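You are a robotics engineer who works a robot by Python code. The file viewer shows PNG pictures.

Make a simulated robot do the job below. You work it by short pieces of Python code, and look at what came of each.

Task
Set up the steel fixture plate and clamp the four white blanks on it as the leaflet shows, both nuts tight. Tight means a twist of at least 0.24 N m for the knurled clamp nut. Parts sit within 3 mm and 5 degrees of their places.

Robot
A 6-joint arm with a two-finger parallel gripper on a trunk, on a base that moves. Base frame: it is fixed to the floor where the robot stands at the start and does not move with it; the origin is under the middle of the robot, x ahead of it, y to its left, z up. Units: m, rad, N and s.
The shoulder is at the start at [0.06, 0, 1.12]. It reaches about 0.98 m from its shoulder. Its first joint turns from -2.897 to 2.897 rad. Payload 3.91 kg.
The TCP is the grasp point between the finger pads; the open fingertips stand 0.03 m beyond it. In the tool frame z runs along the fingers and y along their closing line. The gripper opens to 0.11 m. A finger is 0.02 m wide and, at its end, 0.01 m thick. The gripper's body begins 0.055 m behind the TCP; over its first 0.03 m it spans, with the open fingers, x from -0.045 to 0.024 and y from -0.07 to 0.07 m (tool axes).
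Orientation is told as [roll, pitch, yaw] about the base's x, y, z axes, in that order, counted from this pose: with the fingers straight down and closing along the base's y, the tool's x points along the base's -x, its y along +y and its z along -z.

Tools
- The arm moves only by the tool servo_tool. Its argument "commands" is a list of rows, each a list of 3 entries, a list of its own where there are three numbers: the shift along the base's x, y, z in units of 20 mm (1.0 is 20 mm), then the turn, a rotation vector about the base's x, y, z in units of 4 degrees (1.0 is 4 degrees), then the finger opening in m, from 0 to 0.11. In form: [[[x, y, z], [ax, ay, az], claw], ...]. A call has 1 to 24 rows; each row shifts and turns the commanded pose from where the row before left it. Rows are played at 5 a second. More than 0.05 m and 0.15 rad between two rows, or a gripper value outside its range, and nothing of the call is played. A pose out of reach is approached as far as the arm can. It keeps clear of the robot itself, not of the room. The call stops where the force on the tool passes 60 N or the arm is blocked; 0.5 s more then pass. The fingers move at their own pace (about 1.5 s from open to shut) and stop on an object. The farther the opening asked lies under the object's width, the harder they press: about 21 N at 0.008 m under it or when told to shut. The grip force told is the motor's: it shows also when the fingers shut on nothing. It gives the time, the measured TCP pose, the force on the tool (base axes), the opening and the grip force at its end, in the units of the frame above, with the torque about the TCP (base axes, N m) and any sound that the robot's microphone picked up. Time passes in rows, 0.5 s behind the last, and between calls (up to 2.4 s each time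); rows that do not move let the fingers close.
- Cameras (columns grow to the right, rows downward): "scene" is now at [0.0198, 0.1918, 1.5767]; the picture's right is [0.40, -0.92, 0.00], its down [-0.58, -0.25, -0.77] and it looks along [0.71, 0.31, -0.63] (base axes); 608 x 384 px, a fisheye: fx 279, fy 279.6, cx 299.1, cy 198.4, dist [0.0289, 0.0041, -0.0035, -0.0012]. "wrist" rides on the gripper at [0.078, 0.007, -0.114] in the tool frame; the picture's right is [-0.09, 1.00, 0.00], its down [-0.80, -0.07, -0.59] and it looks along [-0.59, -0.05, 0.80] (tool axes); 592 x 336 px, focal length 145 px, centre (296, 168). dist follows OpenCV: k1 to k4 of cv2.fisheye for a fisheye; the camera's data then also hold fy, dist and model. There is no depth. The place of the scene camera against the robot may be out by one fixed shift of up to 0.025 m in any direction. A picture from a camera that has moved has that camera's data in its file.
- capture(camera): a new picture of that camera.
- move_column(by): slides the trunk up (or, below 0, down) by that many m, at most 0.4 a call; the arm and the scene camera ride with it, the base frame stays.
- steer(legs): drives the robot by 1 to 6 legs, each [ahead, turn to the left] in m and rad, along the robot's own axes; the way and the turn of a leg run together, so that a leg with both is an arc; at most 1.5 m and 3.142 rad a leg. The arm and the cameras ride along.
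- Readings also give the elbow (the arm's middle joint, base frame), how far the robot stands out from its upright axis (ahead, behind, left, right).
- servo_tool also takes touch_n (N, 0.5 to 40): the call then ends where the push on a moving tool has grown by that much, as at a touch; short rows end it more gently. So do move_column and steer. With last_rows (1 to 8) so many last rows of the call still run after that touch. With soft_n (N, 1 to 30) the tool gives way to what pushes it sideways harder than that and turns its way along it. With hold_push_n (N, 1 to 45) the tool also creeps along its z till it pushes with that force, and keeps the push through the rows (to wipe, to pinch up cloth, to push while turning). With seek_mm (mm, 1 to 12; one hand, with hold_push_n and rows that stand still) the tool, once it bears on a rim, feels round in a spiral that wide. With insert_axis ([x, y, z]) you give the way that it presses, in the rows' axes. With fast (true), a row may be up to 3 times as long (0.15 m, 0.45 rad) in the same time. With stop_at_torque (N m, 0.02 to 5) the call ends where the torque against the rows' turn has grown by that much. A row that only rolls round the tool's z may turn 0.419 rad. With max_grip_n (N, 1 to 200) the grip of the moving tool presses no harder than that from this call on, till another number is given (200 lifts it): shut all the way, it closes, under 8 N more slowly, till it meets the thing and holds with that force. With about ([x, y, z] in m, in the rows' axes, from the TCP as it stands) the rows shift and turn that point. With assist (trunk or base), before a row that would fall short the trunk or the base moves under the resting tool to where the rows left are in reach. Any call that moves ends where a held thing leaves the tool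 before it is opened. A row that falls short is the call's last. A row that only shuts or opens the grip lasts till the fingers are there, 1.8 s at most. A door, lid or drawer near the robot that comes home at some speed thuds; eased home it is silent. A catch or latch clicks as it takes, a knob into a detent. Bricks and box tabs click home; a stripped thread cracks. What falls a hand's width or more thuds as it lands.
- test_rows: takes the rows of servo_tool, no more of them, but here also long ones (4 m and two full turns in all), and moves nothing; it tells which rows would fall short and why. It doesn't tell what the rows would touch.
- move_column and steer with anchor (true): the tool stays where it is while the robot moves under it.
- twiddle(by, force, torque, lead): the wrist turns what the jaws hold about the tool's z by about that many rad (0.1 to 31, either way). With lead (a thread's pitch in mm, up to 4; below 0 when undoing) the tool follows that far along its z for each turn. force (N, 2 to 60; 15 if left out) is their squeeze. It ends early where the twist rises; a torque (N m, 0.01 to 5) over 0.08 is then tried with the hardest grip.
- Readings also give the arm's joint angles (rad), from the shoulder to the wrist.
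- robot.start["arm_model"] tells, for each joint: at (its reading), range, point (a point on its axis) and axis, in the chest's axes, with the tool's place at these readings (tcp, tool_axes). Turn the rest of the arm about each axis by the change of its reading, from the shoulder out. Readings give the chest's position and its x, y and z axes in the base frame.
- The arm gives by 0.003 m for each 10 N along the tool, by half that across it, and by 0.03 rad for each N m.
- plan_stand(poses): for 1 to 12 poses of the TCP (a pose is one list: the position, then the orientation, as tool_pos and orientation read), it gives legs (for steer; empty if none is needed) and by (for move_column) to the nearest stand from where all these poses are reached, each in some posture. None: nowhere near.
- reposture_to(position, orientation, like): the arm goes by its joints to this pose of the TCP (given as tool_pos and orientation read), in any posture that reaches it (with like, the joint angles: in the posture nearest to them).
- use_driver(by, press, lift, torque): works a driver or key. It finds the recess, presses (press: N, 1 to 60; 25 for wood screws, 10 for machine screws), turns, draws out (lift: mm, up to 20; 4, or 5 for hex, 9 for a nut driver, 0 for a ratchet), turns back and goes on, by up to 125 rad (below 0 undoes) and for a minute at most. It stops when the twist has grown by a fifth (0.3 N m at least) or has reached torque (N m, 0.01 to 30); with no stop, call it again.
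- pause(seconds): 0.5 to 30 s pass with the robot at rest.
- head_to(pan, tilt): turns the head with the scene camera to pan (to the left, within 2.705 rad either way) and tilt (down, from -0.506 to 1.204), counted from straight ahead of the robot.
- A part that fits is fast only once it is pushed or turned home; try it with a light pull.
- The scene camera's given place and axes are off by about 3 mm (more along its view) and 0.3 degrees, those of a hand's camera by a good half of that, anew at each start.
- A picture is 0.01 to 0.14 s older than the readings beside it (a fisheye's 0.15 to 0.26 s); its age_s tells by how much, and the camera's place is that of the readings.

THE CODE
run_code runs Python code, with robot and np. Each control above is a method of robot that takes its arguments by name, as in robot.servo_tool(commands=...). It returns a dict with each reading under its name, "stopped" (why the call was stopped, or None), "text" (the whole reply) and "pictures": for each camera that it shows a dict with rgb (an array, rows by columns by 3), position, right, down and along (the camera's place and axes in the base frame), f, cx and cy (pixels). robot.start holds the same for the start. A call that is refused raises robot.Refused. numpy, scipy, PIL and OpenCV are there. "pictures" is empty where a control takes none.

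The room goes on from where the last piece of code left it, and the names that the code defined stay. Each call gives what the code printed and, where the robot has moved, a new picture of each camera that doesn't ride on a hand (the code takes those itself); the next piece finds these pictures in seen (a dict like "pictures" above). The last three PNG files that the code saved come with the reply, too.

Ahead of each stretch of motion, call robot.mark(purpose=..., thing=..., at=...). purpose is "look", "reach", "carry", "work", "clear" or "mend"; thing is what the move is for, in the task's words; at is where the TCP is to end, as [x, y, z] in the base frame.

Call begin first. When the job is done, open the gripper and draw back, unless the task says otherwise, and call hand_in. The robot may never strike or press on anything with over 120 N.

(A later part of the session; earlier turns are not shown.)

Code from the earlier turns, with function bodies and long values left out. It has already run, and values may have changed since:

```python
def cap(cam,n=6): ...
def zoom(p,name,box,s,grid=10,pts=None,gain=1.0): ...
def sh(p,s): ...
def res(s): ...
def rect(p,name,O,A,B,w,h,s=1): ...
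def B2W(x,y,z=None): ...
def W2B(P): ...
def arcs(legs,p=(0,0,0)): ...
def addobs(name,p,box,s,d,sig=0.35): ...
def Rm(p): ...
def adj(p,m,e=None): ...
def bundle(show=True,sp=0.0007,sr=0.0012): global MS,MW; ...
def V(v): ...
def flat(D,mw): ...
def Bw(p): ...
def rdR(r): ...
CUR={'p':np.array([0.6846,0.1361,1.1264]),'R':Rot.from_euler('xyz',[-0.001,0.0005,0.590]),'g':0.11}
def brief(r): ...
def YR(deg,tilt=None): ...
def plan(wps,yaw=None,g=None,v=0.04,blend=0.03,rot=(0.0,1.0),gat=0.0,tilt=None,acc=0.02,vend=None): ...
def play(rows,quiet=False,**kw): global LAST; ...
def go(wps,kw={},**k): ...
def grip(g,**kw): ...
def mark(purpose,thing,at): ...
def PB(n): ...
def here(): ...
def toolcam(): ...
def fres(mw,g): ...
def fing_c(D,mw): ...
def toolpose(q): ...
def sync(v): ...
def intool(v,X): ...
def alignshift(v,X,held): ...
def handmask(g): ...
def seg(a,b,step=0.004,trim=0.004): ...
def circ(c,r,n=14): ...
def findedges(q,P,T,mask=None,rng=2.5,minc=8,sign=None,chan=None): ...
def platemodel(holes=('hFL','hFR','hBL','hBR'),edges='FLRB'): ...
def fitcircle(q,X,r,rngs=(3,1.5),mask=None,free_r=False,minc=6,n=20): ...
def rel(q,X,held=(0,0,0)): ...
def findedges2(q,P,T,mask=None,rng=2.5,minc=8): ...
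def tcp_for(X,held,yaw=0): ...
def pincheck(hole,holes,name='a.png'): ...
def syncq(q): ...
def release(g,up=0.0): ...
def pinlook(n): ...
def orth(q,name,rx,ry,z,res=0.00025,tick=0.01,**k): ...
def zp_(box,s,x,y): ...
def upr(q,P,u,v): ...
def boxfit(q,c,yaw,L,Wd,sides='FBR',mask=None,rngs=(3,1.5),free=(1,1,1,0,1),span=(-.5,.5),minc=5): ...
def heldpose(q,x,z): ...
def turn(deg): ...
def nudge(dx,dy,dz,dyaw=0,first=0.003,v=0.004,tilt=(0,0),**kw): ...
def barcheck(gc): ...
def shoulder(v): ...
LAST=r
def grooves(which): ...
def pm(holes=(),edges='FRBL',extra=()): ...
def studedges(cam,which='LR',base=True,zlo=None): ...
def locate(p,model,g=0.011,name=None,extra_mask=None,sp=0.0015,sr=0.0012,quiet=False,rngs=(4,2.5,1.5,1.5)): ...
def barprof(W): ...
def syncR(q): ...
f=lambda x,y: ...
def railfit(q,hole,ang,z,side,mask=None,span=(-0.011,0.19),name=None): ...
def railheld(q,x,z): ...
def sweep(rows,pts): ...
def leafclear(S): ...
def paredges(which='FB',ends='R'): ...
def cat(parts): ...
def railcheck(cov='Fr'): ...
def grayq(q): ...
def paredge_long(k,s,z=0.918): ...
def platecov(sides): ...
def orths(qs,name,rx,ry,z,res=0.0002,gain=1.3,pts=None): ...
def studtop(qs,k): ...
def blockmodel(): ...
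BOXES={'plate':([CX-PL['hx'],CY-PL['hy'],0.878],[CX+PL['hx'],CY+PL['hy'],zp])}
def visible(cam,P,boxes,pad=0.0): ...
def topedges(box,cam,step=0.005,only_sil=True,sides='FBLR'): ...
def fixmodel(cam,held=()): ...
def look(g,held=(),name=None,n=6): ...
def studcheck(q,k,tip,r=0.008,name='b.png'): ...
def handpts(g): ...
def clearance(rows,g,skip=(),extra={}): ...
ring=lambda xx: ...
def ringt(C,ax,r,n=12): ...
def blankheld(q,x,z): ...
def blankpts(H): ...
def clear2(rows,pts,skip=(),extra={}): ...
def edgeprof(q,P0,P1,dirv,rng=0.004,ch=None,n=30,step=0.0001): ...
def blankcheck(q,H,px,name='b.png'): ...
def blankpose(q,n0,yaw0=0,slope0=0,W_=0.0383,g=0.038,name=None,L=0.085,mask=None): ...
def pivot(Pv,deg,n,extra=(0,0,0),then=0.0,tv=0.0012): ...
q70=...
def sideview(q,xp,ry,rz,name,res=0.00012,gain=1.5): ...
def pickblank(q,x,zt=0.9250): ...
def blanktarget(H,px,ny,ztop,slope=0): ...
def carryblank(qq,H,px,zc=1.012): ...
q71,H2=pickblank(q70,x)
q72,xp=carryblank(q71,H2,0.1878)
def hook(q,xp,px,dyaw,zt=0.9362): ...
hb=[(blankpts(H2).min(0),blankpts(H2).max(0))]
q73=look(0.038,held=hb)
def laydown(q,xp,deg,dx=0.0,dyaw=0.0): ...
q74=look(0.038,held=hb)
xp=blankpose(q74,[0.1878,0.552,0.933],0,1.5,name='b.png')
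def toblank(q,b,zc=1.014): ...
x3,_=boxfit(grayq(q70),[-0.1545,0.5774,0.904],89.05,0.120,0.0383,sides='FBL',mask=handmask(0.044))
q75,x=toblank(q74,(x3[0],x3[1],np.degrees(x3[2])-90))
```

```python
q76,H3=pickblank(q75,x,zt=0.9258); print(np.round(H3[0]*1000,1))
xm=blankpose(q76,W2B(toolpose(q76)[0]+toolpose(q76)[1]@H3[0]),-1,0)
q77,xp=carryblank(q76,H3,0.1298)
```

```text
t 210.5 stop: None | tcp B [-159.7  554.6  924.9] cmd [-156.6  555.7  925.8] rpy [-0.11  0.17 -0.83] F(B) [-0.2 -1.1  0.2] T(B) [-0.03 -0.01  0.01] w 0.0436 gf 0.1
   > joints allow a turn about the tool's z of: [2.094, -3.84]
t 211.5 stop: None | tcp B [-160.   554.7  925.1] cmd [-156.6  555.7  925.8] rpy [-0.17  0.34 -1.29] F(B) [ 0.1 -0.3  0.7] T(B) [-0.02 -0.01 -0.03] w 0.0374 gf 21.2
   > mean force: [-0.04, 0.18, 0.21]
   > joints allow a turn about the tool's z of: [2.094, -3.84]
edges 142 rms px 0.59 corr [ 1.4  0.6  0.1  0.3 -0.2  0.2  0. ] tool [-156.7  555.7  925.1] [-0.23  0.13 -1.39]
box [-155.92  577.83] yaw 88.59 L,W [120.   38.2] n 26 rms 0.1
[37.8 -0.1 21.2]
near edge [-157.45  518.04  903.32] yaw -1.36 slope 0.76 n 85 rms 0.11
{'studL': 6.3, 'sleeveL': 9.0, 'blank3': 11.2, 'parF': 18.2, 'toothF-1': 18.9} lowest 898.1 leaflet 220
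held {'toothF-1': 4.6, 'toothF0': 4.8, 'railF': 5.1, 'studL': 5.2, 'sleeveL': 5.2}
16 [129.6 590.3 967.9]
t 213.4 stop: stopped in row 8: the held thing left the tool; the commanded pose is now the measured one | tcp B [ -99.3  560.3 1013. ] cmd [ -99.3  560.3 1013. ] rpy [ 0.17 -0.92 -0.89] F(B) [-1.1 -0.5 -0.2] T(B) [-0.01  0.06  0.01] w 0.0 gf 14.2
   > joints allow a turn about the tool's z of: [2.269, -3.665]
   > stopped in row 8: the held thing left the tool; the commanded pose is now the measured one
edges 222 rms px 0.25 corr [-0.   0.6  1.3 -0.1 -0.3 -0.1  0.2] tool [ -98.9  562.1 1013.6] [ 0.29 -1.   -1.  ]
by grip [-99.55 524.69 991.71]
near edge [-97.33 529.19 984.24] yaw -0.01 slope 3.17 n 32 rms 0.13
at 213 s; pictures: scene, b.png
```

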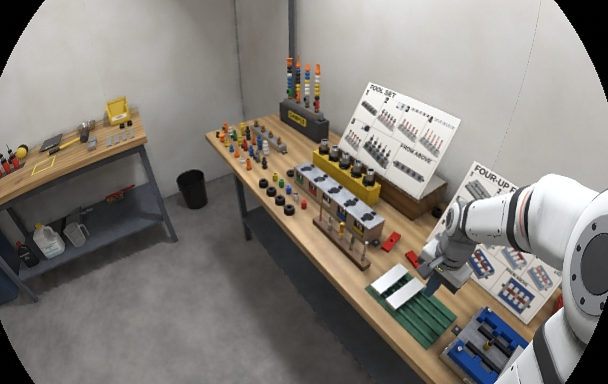

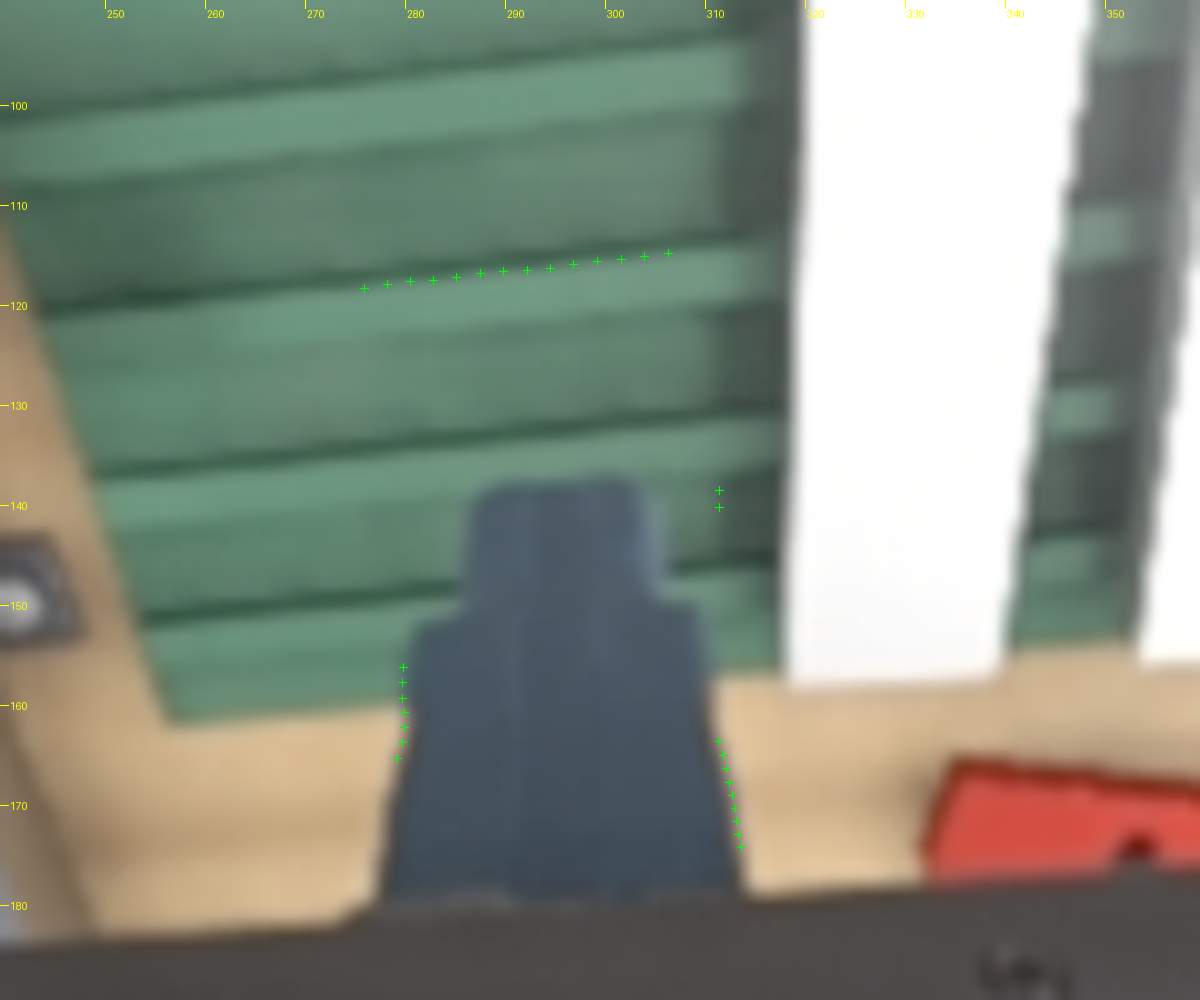

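```python
print(LAST['text'])
q77=look(0.0)
zoom(q77,'a.png',(200,20,480,200),4.5,20)
S77=cap('scene',6); zoom(S77,'c.png',(350,230,480,360),8,10)
x3,E=boxfit(grayq(q77),[-0.156,0.5778,0.904],88.9,0.120,0.0383,sides='FBLR',mask=handmask(0.0),rngs=(6,3,1.5))
x4,E4=boxfit(grayq(q77),[-0.2145,0.5778,0.904],90.9,0.120,0.0383,sides='FBLR',mask=handmask(0.0),rngs=(6,3,1.5))
zoom(q77,'b.png',(280,40,440,190),7,10,pts=np.r_[E,E4])
```

```text
t: 213.4
tool_pos: [0.4218, 0.382, 1.013]
orientation: [0.003, -0.016, 0.545]
force: [-1.0, 0.7, -0.2]
wrist_torque: [0.04, 0.04, 0.01]
gripper_width: 0.0
grip_force: 14.2
joint angles: [-0.096, 0.11, 0.0, 2.215, -0.01, 0.803, 0.682]
elbow: [0.3183, 0.1038, 1.4405]
joints allow a turn about the tool's z of: [2.269, -3.665]
trunk travel left (down, up): [-0.475, 0.135]
robot x, y, heading: [0.265, -0.0241, 1.125]
stands out: [0.488, 0.26, 0.272, 0.263]
chest position: [0.2641, -0.0278, 1.0504]
chest axes: [[0.4324, 0.9017, 0.0003], [-0.9017, 0.4324, 0.0006], [0.0004, -0.0006, 1.0]]
head pan, tilt: [0.41, 0.684]
stopped in row 8: the held thing left the tool; the commanded pose is now the measured one
edges 220 rms px 0.25 corr [-0.   0.6  1.3 -0.1 -0.3 -0.   0.2] tool [ -98.9  562.1 1013.6] [ 0.29 -1.   -1.  ]
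box [-155.19  577.18] yaw 87.6 L,W [120.   39.4] n 94 rms 0.18
box [-216.13  578.27] yaw 90.82 L,W [120.   39.1] n 104 rms 0.12
at 213 s; pictures: a.png, c.png, b.png
```

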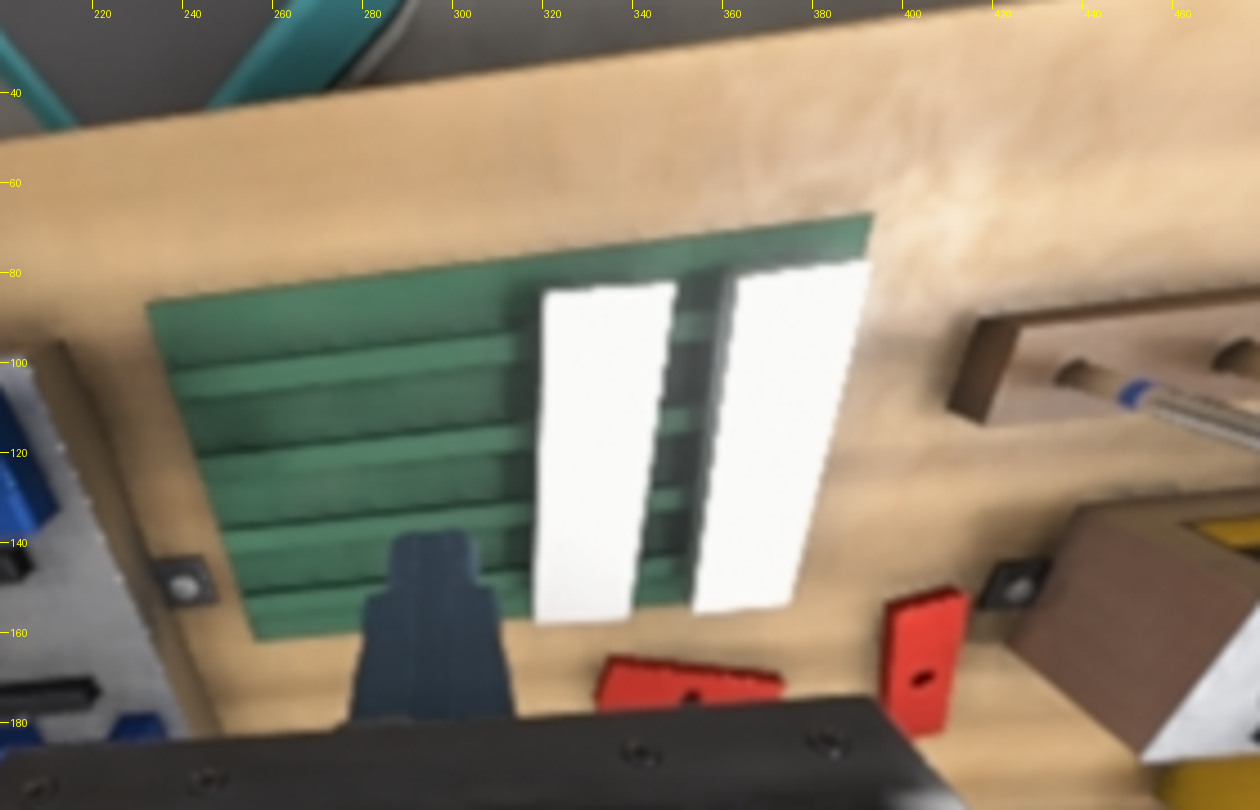

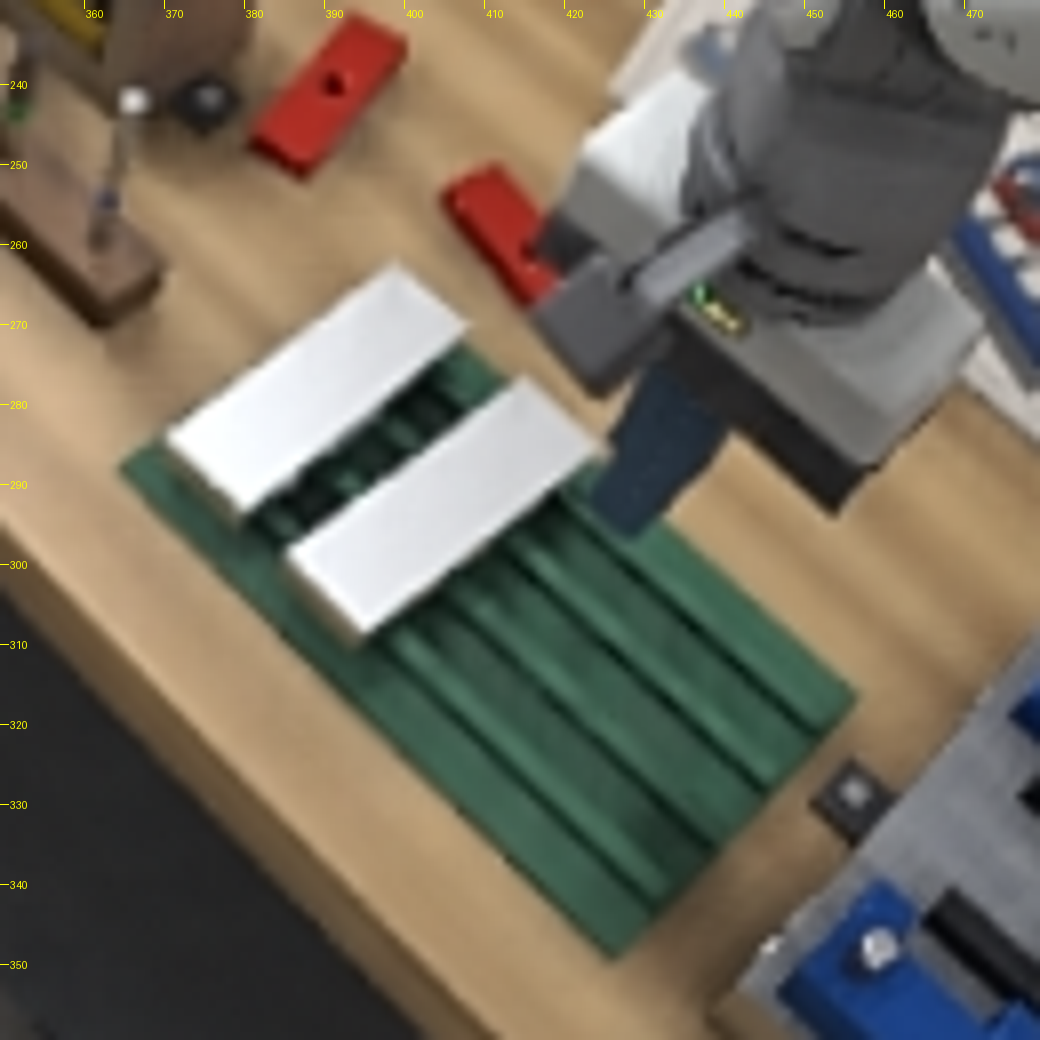

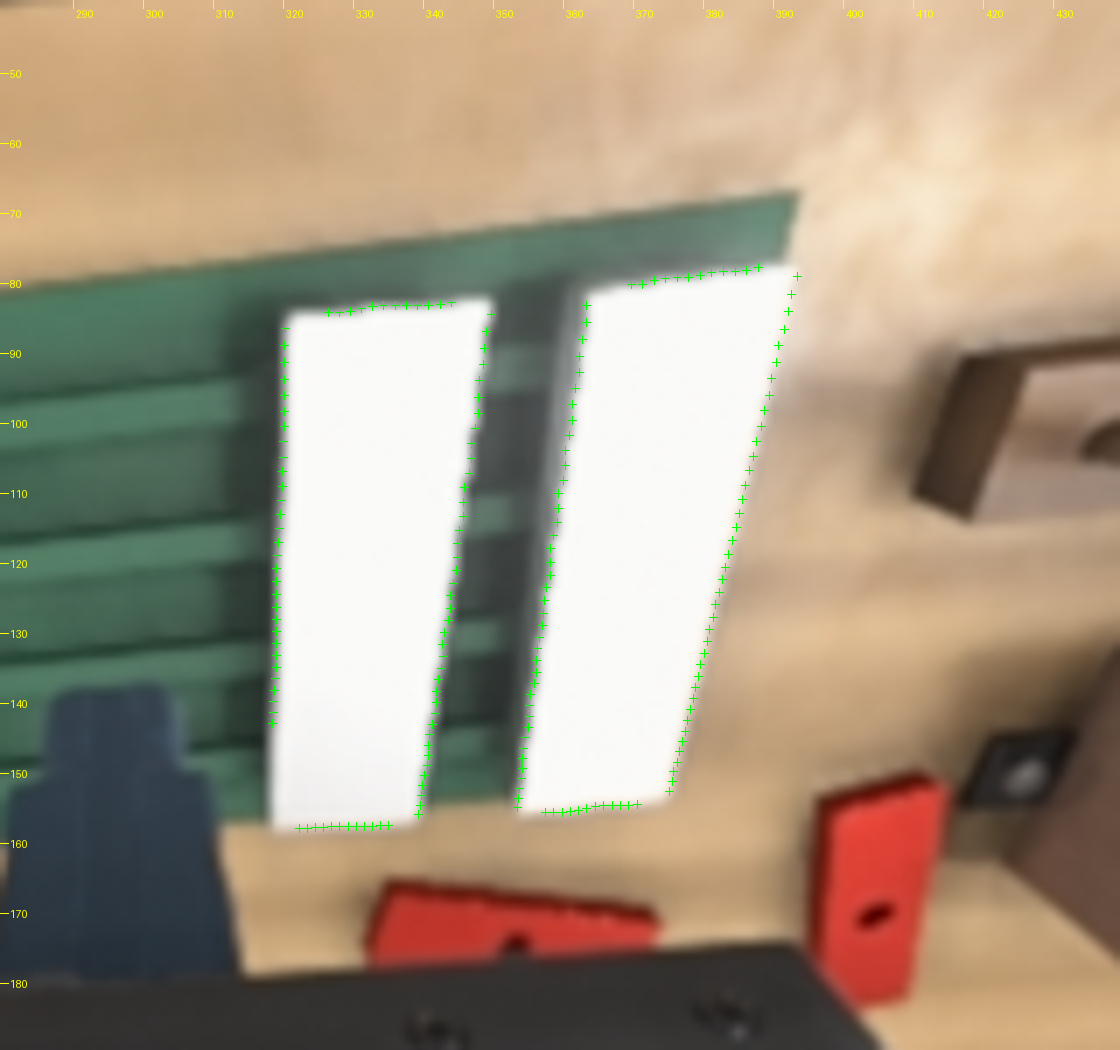

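```python
syncq(q77); syncR(q77); h=here(); CUR['g']=0.044
u=np.array([np.cos(x3[2]),np.sin(x3[2])]); gp=x3[:2]+[0.0008,0]-0.0215*u
rows=plan([[gp[0],gp[1],0.985],[gp[0],gp[1],0.9425]],yaw=np.degrees(x3[2])-90,g=0.044,v=0.03,blend=0.03,rot=(0,0.7)); print(len(rows))
mark('mend','white blank',[gp[0],gp[1],0.924]); play(rows)
q78=look(0.044); x,E=boxfit(grayq(q78),[x3[0],x3[1],0.904],np.degrees(x3[2]),0.120,0.0383,sides='FBL',mask=handmask(0.044))
zoom(q78,'b.png',(200,40,400,200),6,10,pts=E)
```

```text
5
t 214.8 stop: None | tcp B [-156.2  555.5  943. ] cmd [-155.3  555.7  942.5] rpy [-0.29  0.06 -2.38] F(B) [ 0.7 -0.4 -0.4] T(B) [-0.04 -0.    0.  ] w 0.044 gf 0.1
   > joints allow a turn about the tool's z of: [2.094, -3.84]
edges 177 rms px 0.45 corr [ 1.5  0.8 -0.   0.6 -0.1 -0.2  0.1] tool [-155.   555.6  942.7] [-0.23  0.02 -2.47]
box [-155.4   576.58] yaw 87.67 L,W [120.   38.6] n 51 rms 0.1
at 215 s; pictures: scene, b.png
```

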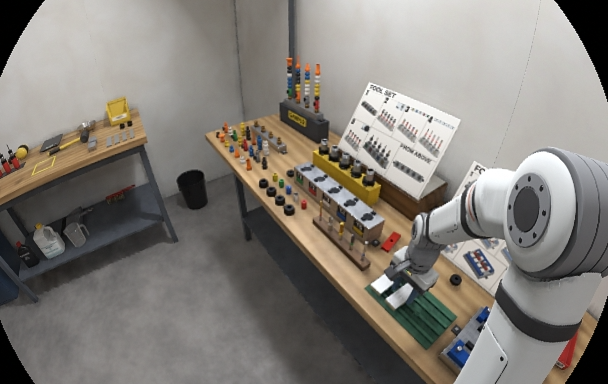

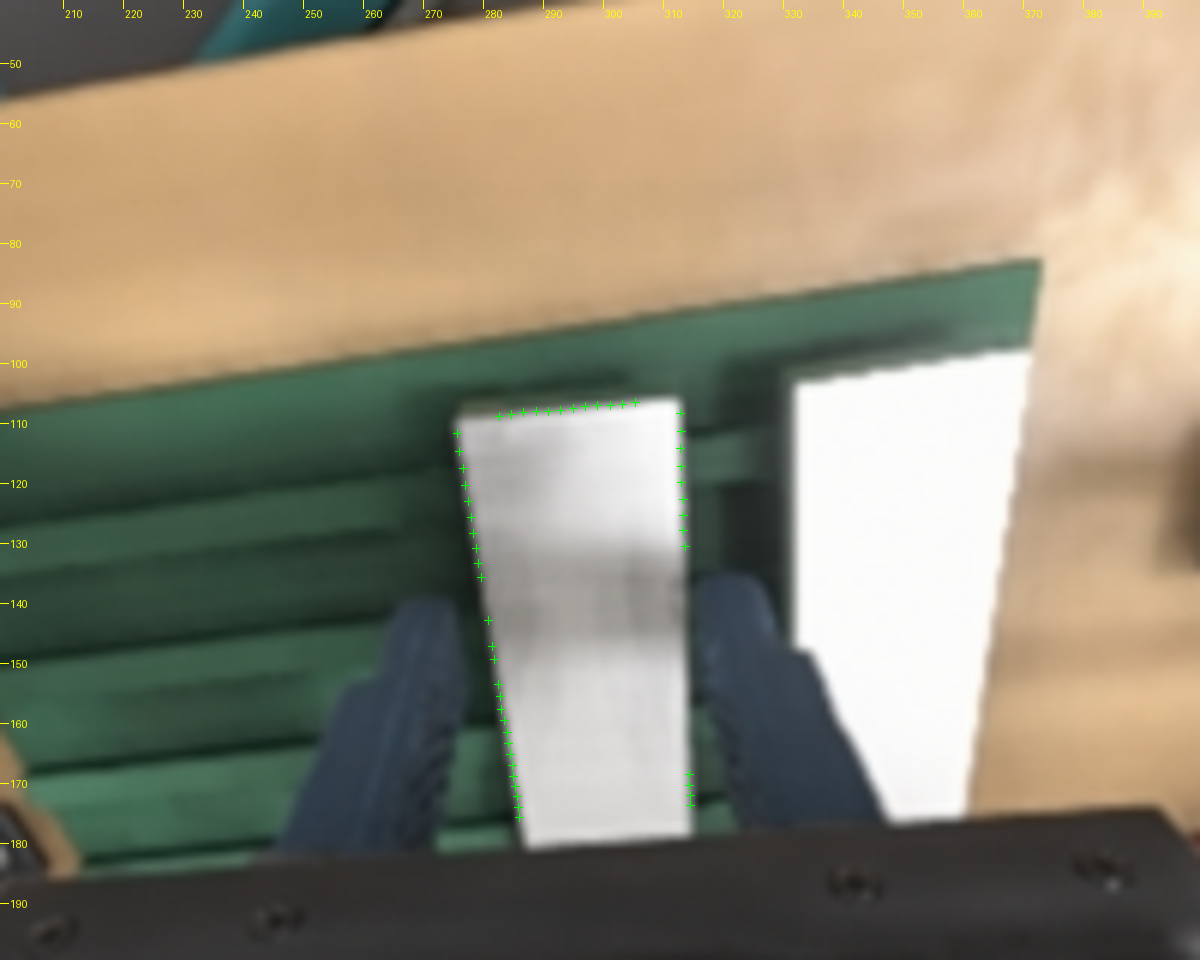

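```python
def pickblank(q,x,zt=0.9235,off=0.0212):
    syncq(q); syncR(q); h=here(); u=np.array([np.cos(x[2]),np.sin(x[2])]); gp=x[:2]-off*u
    rv=np.degrees(W2B((YR(np.degrees(x[2])-90)*CUR['R'].inv()).as_rotvec()))
    r=nudge(gp[0]-h[0],gp[1]-h[1],zt-h[2],dyaw=rv[2],tilt=rv[:2],first=0.003,v=0.0045,touch_n=4)
    assert W2B(r['tool_pos'])[2]<0.9265
    r=play([[[0,0,0],[0,0,0],0.0]]*2); assert 0.036<r['gripper_width']<0.039
    qq=look(0.038); xx,E=boxfit(grayq(qq),[x[0],x[1],0.904],np.degrees(x[2]),0.120,0.0383,sides='FBL',mask=handmask(0.038))
    zoom(qq,'b.png',(240,90,360,190),10,10,pts=E,gain=1.3)
    return qq,blankheld(qq,xx,0.904)
q79,H3=pickblank(q78,x); print(np.round(H3[0]*1000,1))
xm=blankpose(q79,W2B(toolpose(q79)[0]+toolpose(q79)[1]@H3[0]),-2.3,0)
```

```text
t 216.2 stop: None | tcp B [-159.1  555.6  923.4] cmd [-156.3  555.4  923.5] rpy [ 0.06 -0.11 -2.38] F(B) [ 0.9  0.6 -0.9] T(B) [ 0.02  0.01 -0.01] w 0.044 gf 0.1
   > joints allow a turn about the tool's z of: [2.094, -3.84]
t 217.3 stop: None | tcp B [-159.1  555.7  923.3] cmd [-156.3  555.4  923.5] rpy [ 0.06 -0.11 -2.38] F(B) [-0.4 -1.   0.7] T(B) [ 0.04 -0.01  0.02] w 0.0377 gf 20.8
   > mean force: [-0.17, -0.33, -0.02]
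   > joints allow a turn about the tool's z of: [2.094, -3.84]
edges 140 rms px 0.5 corr [ 1.8  0.6  0.1  0.1 -0.4 -0.   0.1] tool [-156.5  555.4  922.7] [ 0.07 -0.26 -2.42]
box [-155.6   576.52] yaw 87.47 L,W [120.   38.3] n 26 rms 0.08
[39.   0.  18.6]
near edge [-158.24  516.7   903.58] yaw -2.55 slope 0.33 n 84 rms 0.14
at 217 s; pictures: scene, b.png
```

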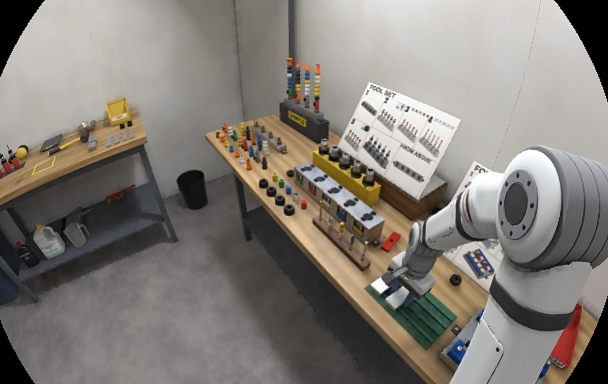

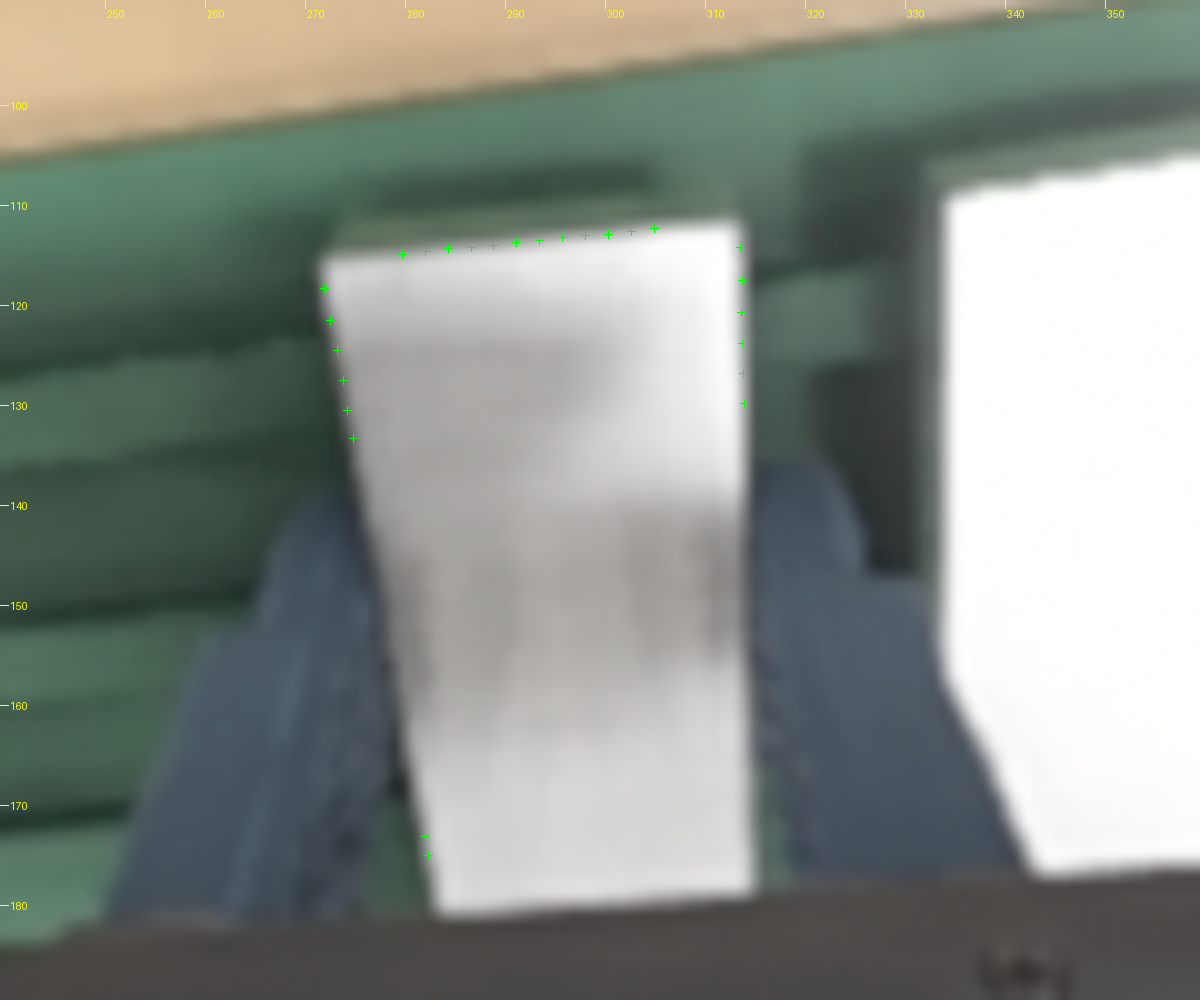

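```python
def carryblank(qq,H,px,zc=1.008):
    T,yw,tl=blanktarget(H,px,0.5536,0.9445,3.5); syncq(qq); syncR(qq); h=here()
    rows=plan([[h[0],h[1],zc-0.02],[T[0]-0.07,T[1],zc+0.002],[T[0],T[1],zc+0.002],T] if px>0.1 else [[h[0],h[1],0.985],[T[0],T[1],0.992],T],yaw=yw,tilt=tl,v=0.025,blend=0.03,acc=0.009,rot=(0.2,0.8))
    c=min(clearance(rows,0.038),clear2(rows,blankpts(H))); print(len(rows),np.round(T*1000,1))
    assert c>0.002
    mark('carry','white blank',[T[0],T[1]-0.001,0.952]); r=play(rows); assert not r['stopped']
    q=look(0.038,held=[(blankpts(H).min(0),blankpts(H).max(0))]); t,R=toolpose(q); n=W2B(t+R@H[0]); print('by grip',np.round(n*1000,2))
    return q,blankpose(q,n,0,3.5,name='b.png')
q80,xp=carryblank(q79,H3,0.1298)
```

```text
{'studL': 5.2, 'sleeveL': 6.7, 'blank3': 10.1, 'parF': 16.0, 'toothF-1': 18.8} lowest 895.2 leaflet 217
held {'studL': 3.7, 'toothF-1': 4.6, 'toothF0': 4.8, 'railF': 5.0, 'sleeveL': 5.2}
18 [129.8 591.3 965.6]
t 221.3 stop: None | tcp B [129.7 591.5 966.2] cmd [129.8 591.3 965.6] rpy [ 0.23 -3.09  0.48] F(B) [ 0.3 -0.5 -1.3] T(B) [ 0.01 -0.03 -0.03] w 0.0377 gf 21.1
   > joints allow a turn about the tool's z of: [2.967, -2.967]
edges 151 rms px 0.26 corr [ 1.   0.1  0.8 -0.7 -0.6  0.4  0.2] tool [131.  591.3 967.1] [ 0.12 -3.31  0.4 ]
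by grip [131.17 553.48 946.27]
near edge [131.14 553.67 945.91] yaw 0.37 slope 4.14 n 84 rms 0.18
at 221 s; pictures: scene, b.png
```

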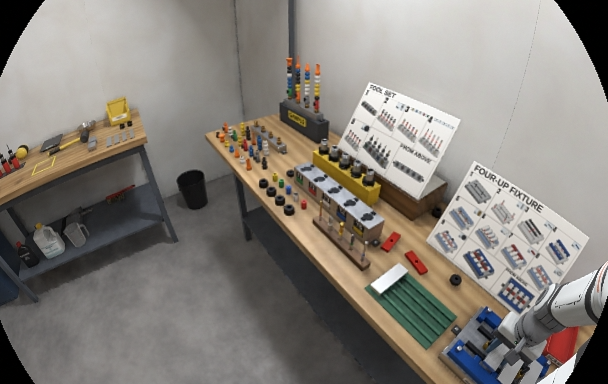

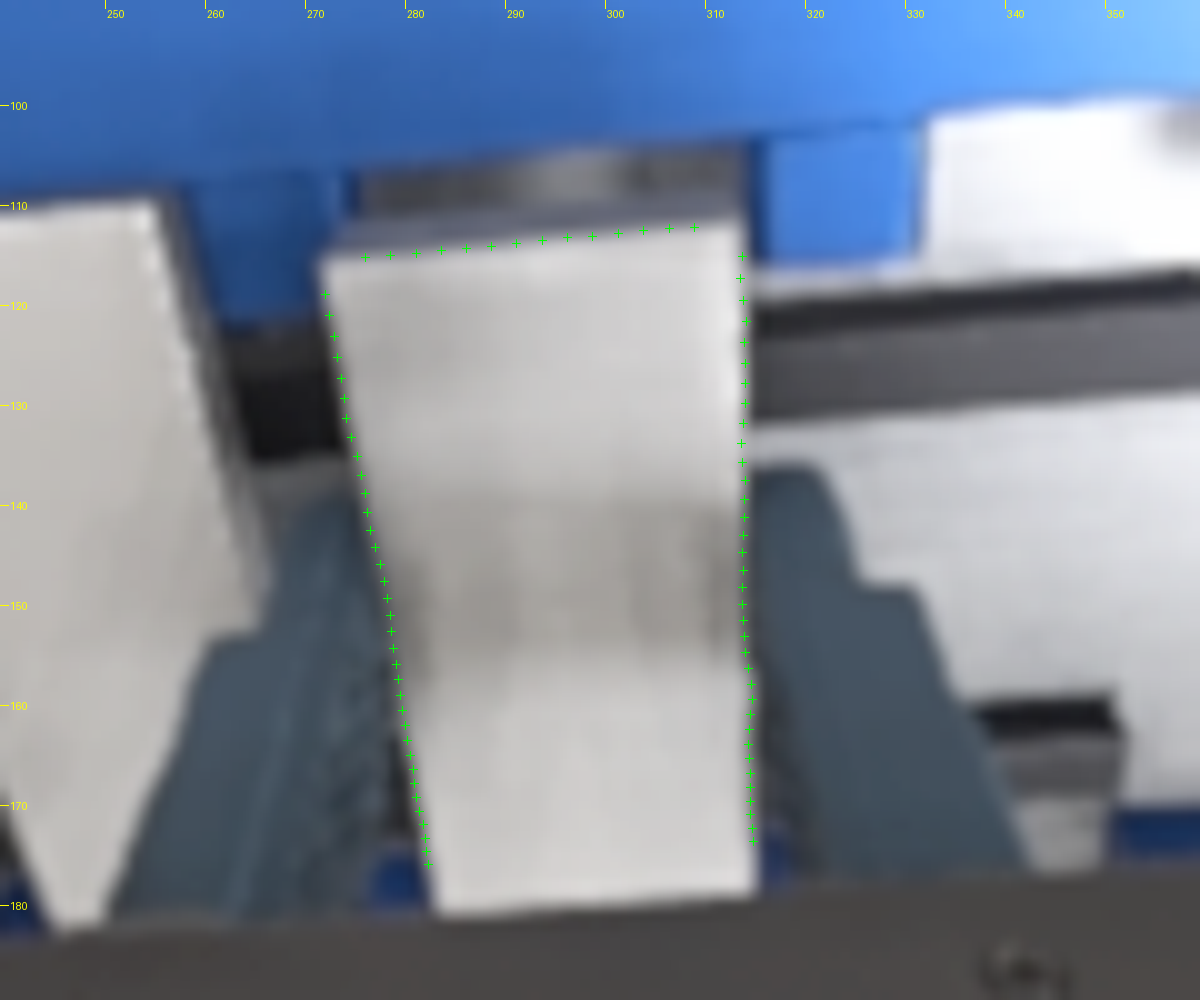

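```python
r=hook(q80,xp,0.1305,-0.25)
hb=[(blankpts(H3).min(0),blankpts(H3).max(0))]
q81=look(0.038,held=hb); xp=blankpose(q81,[0.130,0.551,0.936],0,4,name='b.png')
```

```text
9
t 222.5 stop: stopped in row 4: the force on the tool changed by as much as was asked; the commanded pose now lies on the row's line, as far along as the tool got | tcp B [128.7 591.2 960.8] cmd [128.7 591.2 960.8] rpy [ 0.23 -3.27  0.03] F(B) [-0.  -0.2 -1.6] T(B) [-0.01 -0.02  0.  ] w 0.0377 gf 20.6
   > joints allow a turn about the tool's z of: [2.967, -2.967]
   > stopped in row 4: the force on the tool changed by as much as was asked; the commanded pose now lies on the row's line, as far along as the tool got
edges 141 rms px 0.25 corr [ 0.1  0.6  0.3 -0.7 -0.4 -0.1  0.2] tool [130.1 590.5 961.2] [ 0.22 -3.21 -0.11]
near edge [129.8  550.86 940.97] yaw -0.24 slope 2.92 n 72 rms 0.18
at 223 s; pictures: scene, b.png
```

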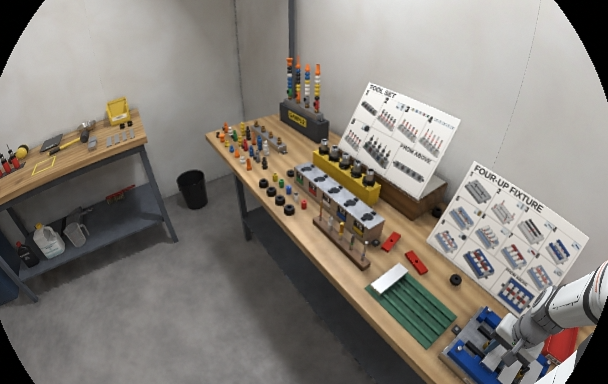

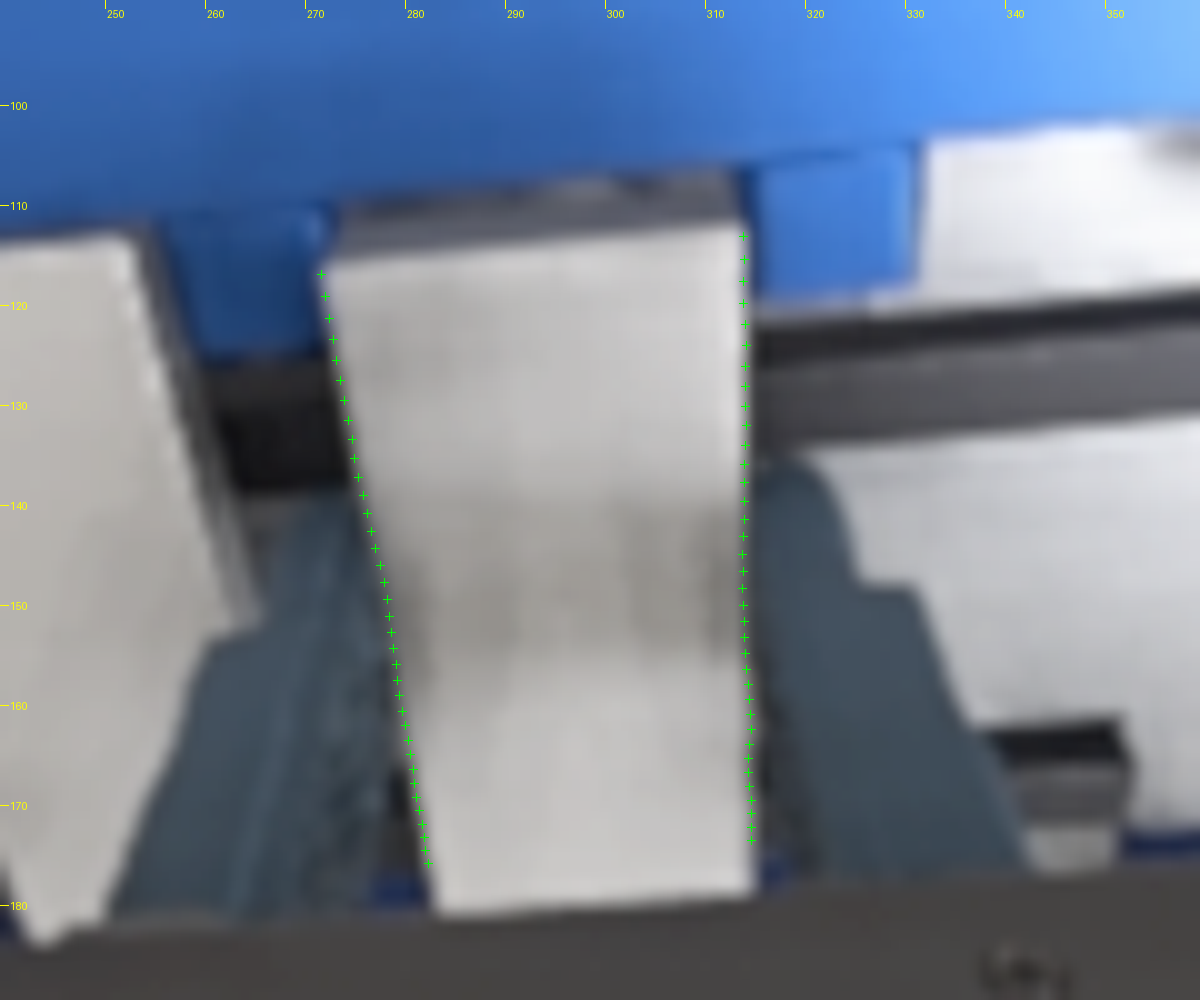

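```python
xp=blankpose(q81,[0.130,0.5525,0.941],0,3)
orth(q81,'a.png',(0.085,0.175),(0.535,0.585),0.9281,res=0.00008,tick=0.005,gain=1.4)
orth(q80,'b.png',(0.085,0.175),(0.535,0.585),0.9281,res=0.00008,tick=0.005,gain=1.4)
orth(q74,'c.png',(0.085,0.175),(0.535,0.585),0.9281,res=0.00008,tick=0.005,gain=1.4)
```

```text
near edge [129.82 552.78 941.01] yaw -0.22 slope 2.98 n 84 rms 0.16
at 223 s; pictures: a.png, b.png, c.png
```

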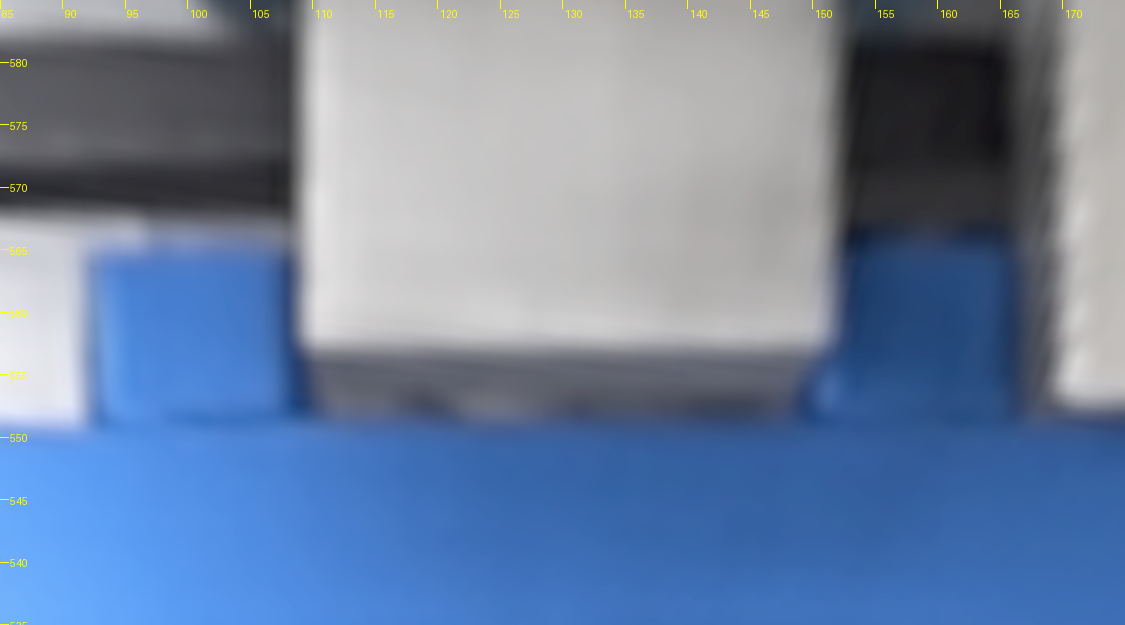

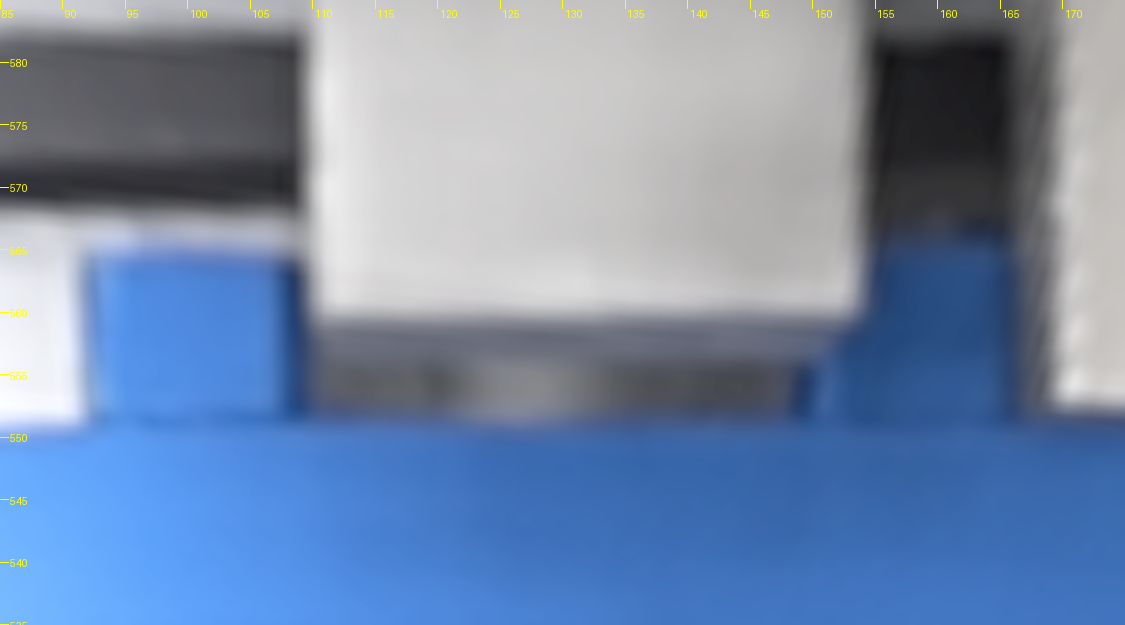

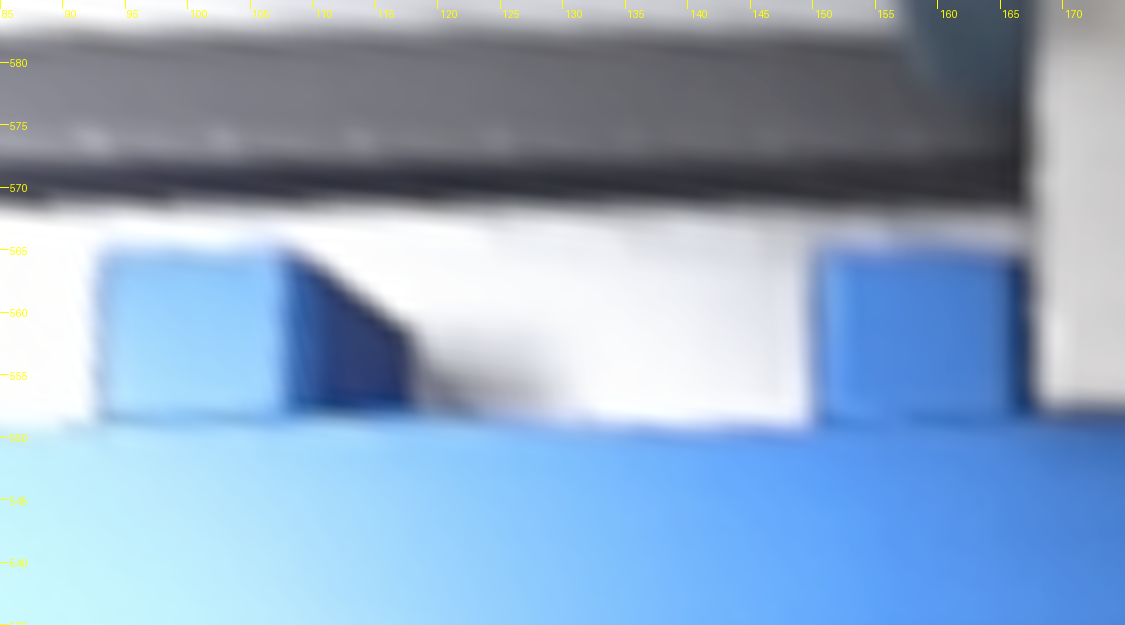

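```python
def hook(q,xp,px,dyaw,zt=0.9362,first=0.001):
    syncq(q); h=here(); dz=zt-xp[2]-0.0003; dx=px-xp[0]+0.037*np.radians(-dyaw); dy=max(0,0.5524-xp[1])
    n=int(np.ceil((-dz-first)/0.0025))
    rows=[[[float(a) for a in Bw([dx,dy,-first])/0.02],[0,0,dyaw/4],0.0]]+[[[0,0,(dz+first)/n/0.02],[0,0,0],0.0]]*n
    k=int(np.ceil((xp[1]+dy-0.5510+0.0018)/0.0008))
    rows+=[[[float(a) for a in Bw([0,-0.0008,0])/0.02],[0,0,0],0.0]]*k
    mark('carry','white blank',[px,h[1]-0.002,h[2]+dz]); print(len(rows))
    return play(rows,touch_n=3)
r=hook(q81,xp,0.1298,0.0,zt=0.9368)
q82=look(0.038,held=hb); xp=blankpose(q82,[0.130,0.5515,0.937],0,3,name='b.png')
```

```text
8
t 224.3 stop: None | tcp B [127.7 588.6 955.6] cmd [130.1 586.5 956.7] rpy [ 0.23 -3.38  0.03] F(B) [-0.3  2.4 -2.5] T(B) [0.02 0.02 0.03] w 0.0377 gf 20.6
   > joints allow a turn about the tool's z of: [2.967, -2.967]
edges 123 rms px 0.25 corr [ 0.8 -0.2 -0.9 -0.7 -0.1  0.6  0.2] tool [130.  588.1 956.4] [ 0.23 -3.41 -0.05]
near edge [129.67 550.4  936.  ] yaw -0.15 slope 3.49 n 84 rms 0.15
at 224 s; pictures: scene, b.png
```

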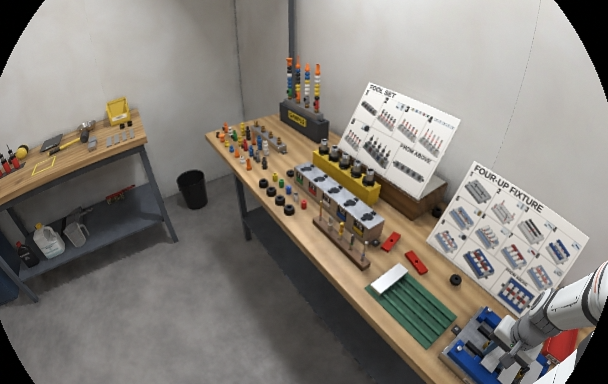

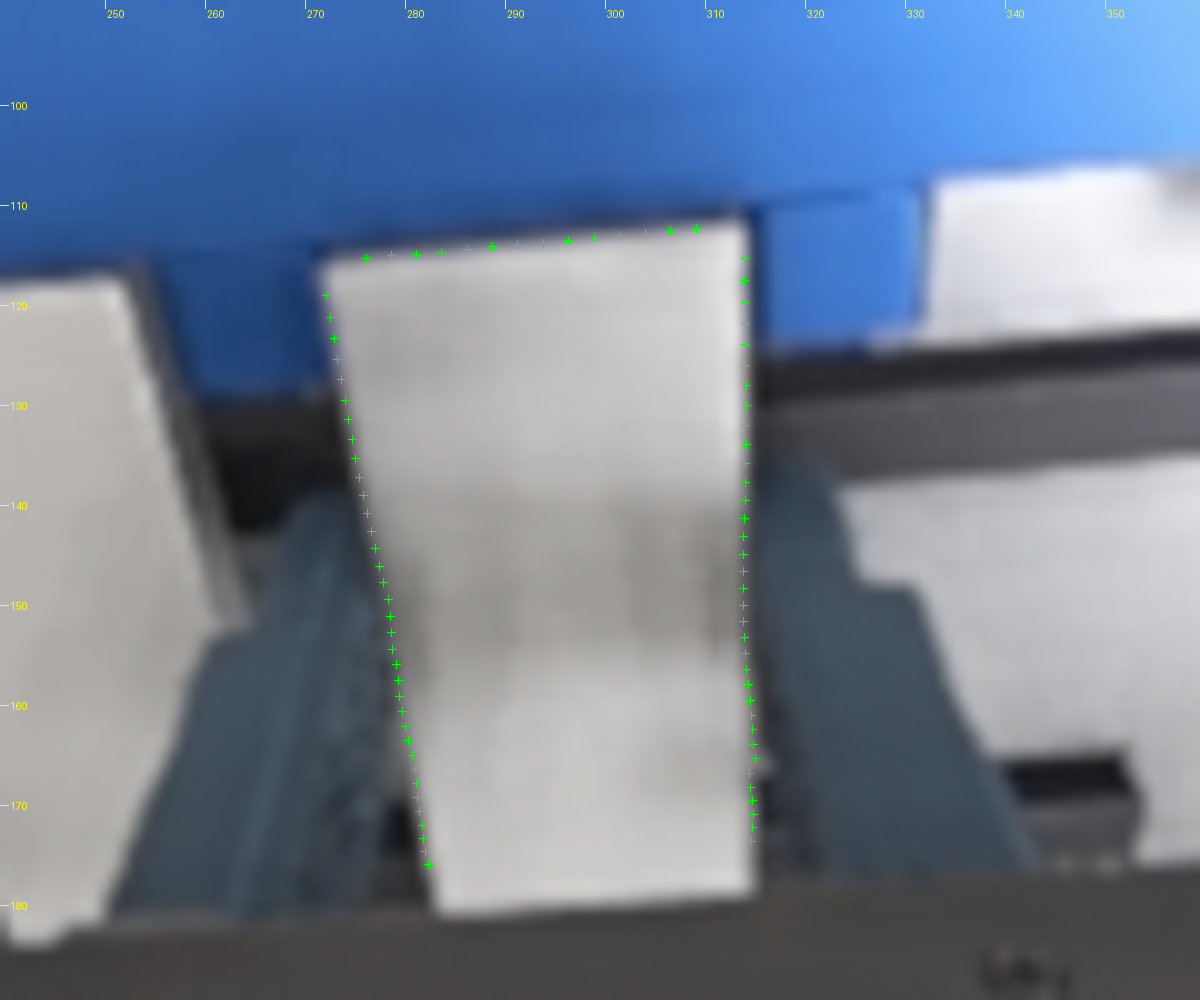

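```python
def laydown(q,xp,deg,dx=0.0,dyaw=0.0,dy=0.0005):
    syncq(q); h=here()
    rows=pivot([xp[0],0.5514,0.927],-deg,3,extra=(dx,dy,-0.001),then=xp[2]-0.9327-0.001+0.0035,tv=0.0015)
    rows[0][1][2]+=dyaw/4
    mark('carry','white blank',[xp[0],h[1]+0.003,0.9525])
    return play(rows,touch_n=7)
r=laydown(q82,xp,3.1,dx=0.0,dyaw=0.1,dy=0.0014)
q83=look(0.038,held=hb); xp=blankpose(q83,[0.1298,0.5515,0.933],0,0.5,name='b.png')
```

```text
t 226.1 stop: stopped in row 6: the force on the tool changed by as much as was asked; the commanded pose now lies on the row's line, as far along as the tool got | tcp B [129.  590.  952.4] cmd [129.  590.  952.4] rpy [ 0.11 -0.52  0.08] F(B) [-1.  -0.6  1.8] T(B) [ 0.1  -0.03  0.  ] w 0.0377 gf 21.0
   > joints allow a turn about the tool's z of: [2.967, -2.967]
   > stopped in row 6: the force on the tool changed by as much as was asked; the commanded pose now lies on the row's line, as far along as the tool got
edges 123 rms px 0.27 corr [ 1.2  0.4 -0.1 -0.5 -0.3  0.3  0.2] tool [130.2 589.7 953.2] [ 0.18 -0.58 -0.01]
near edge [129.97 551.01 934.22] yaw -0.01 slope 1.01 n 83 rms 0.19
at 226 s; pictures: scene, b.png
```

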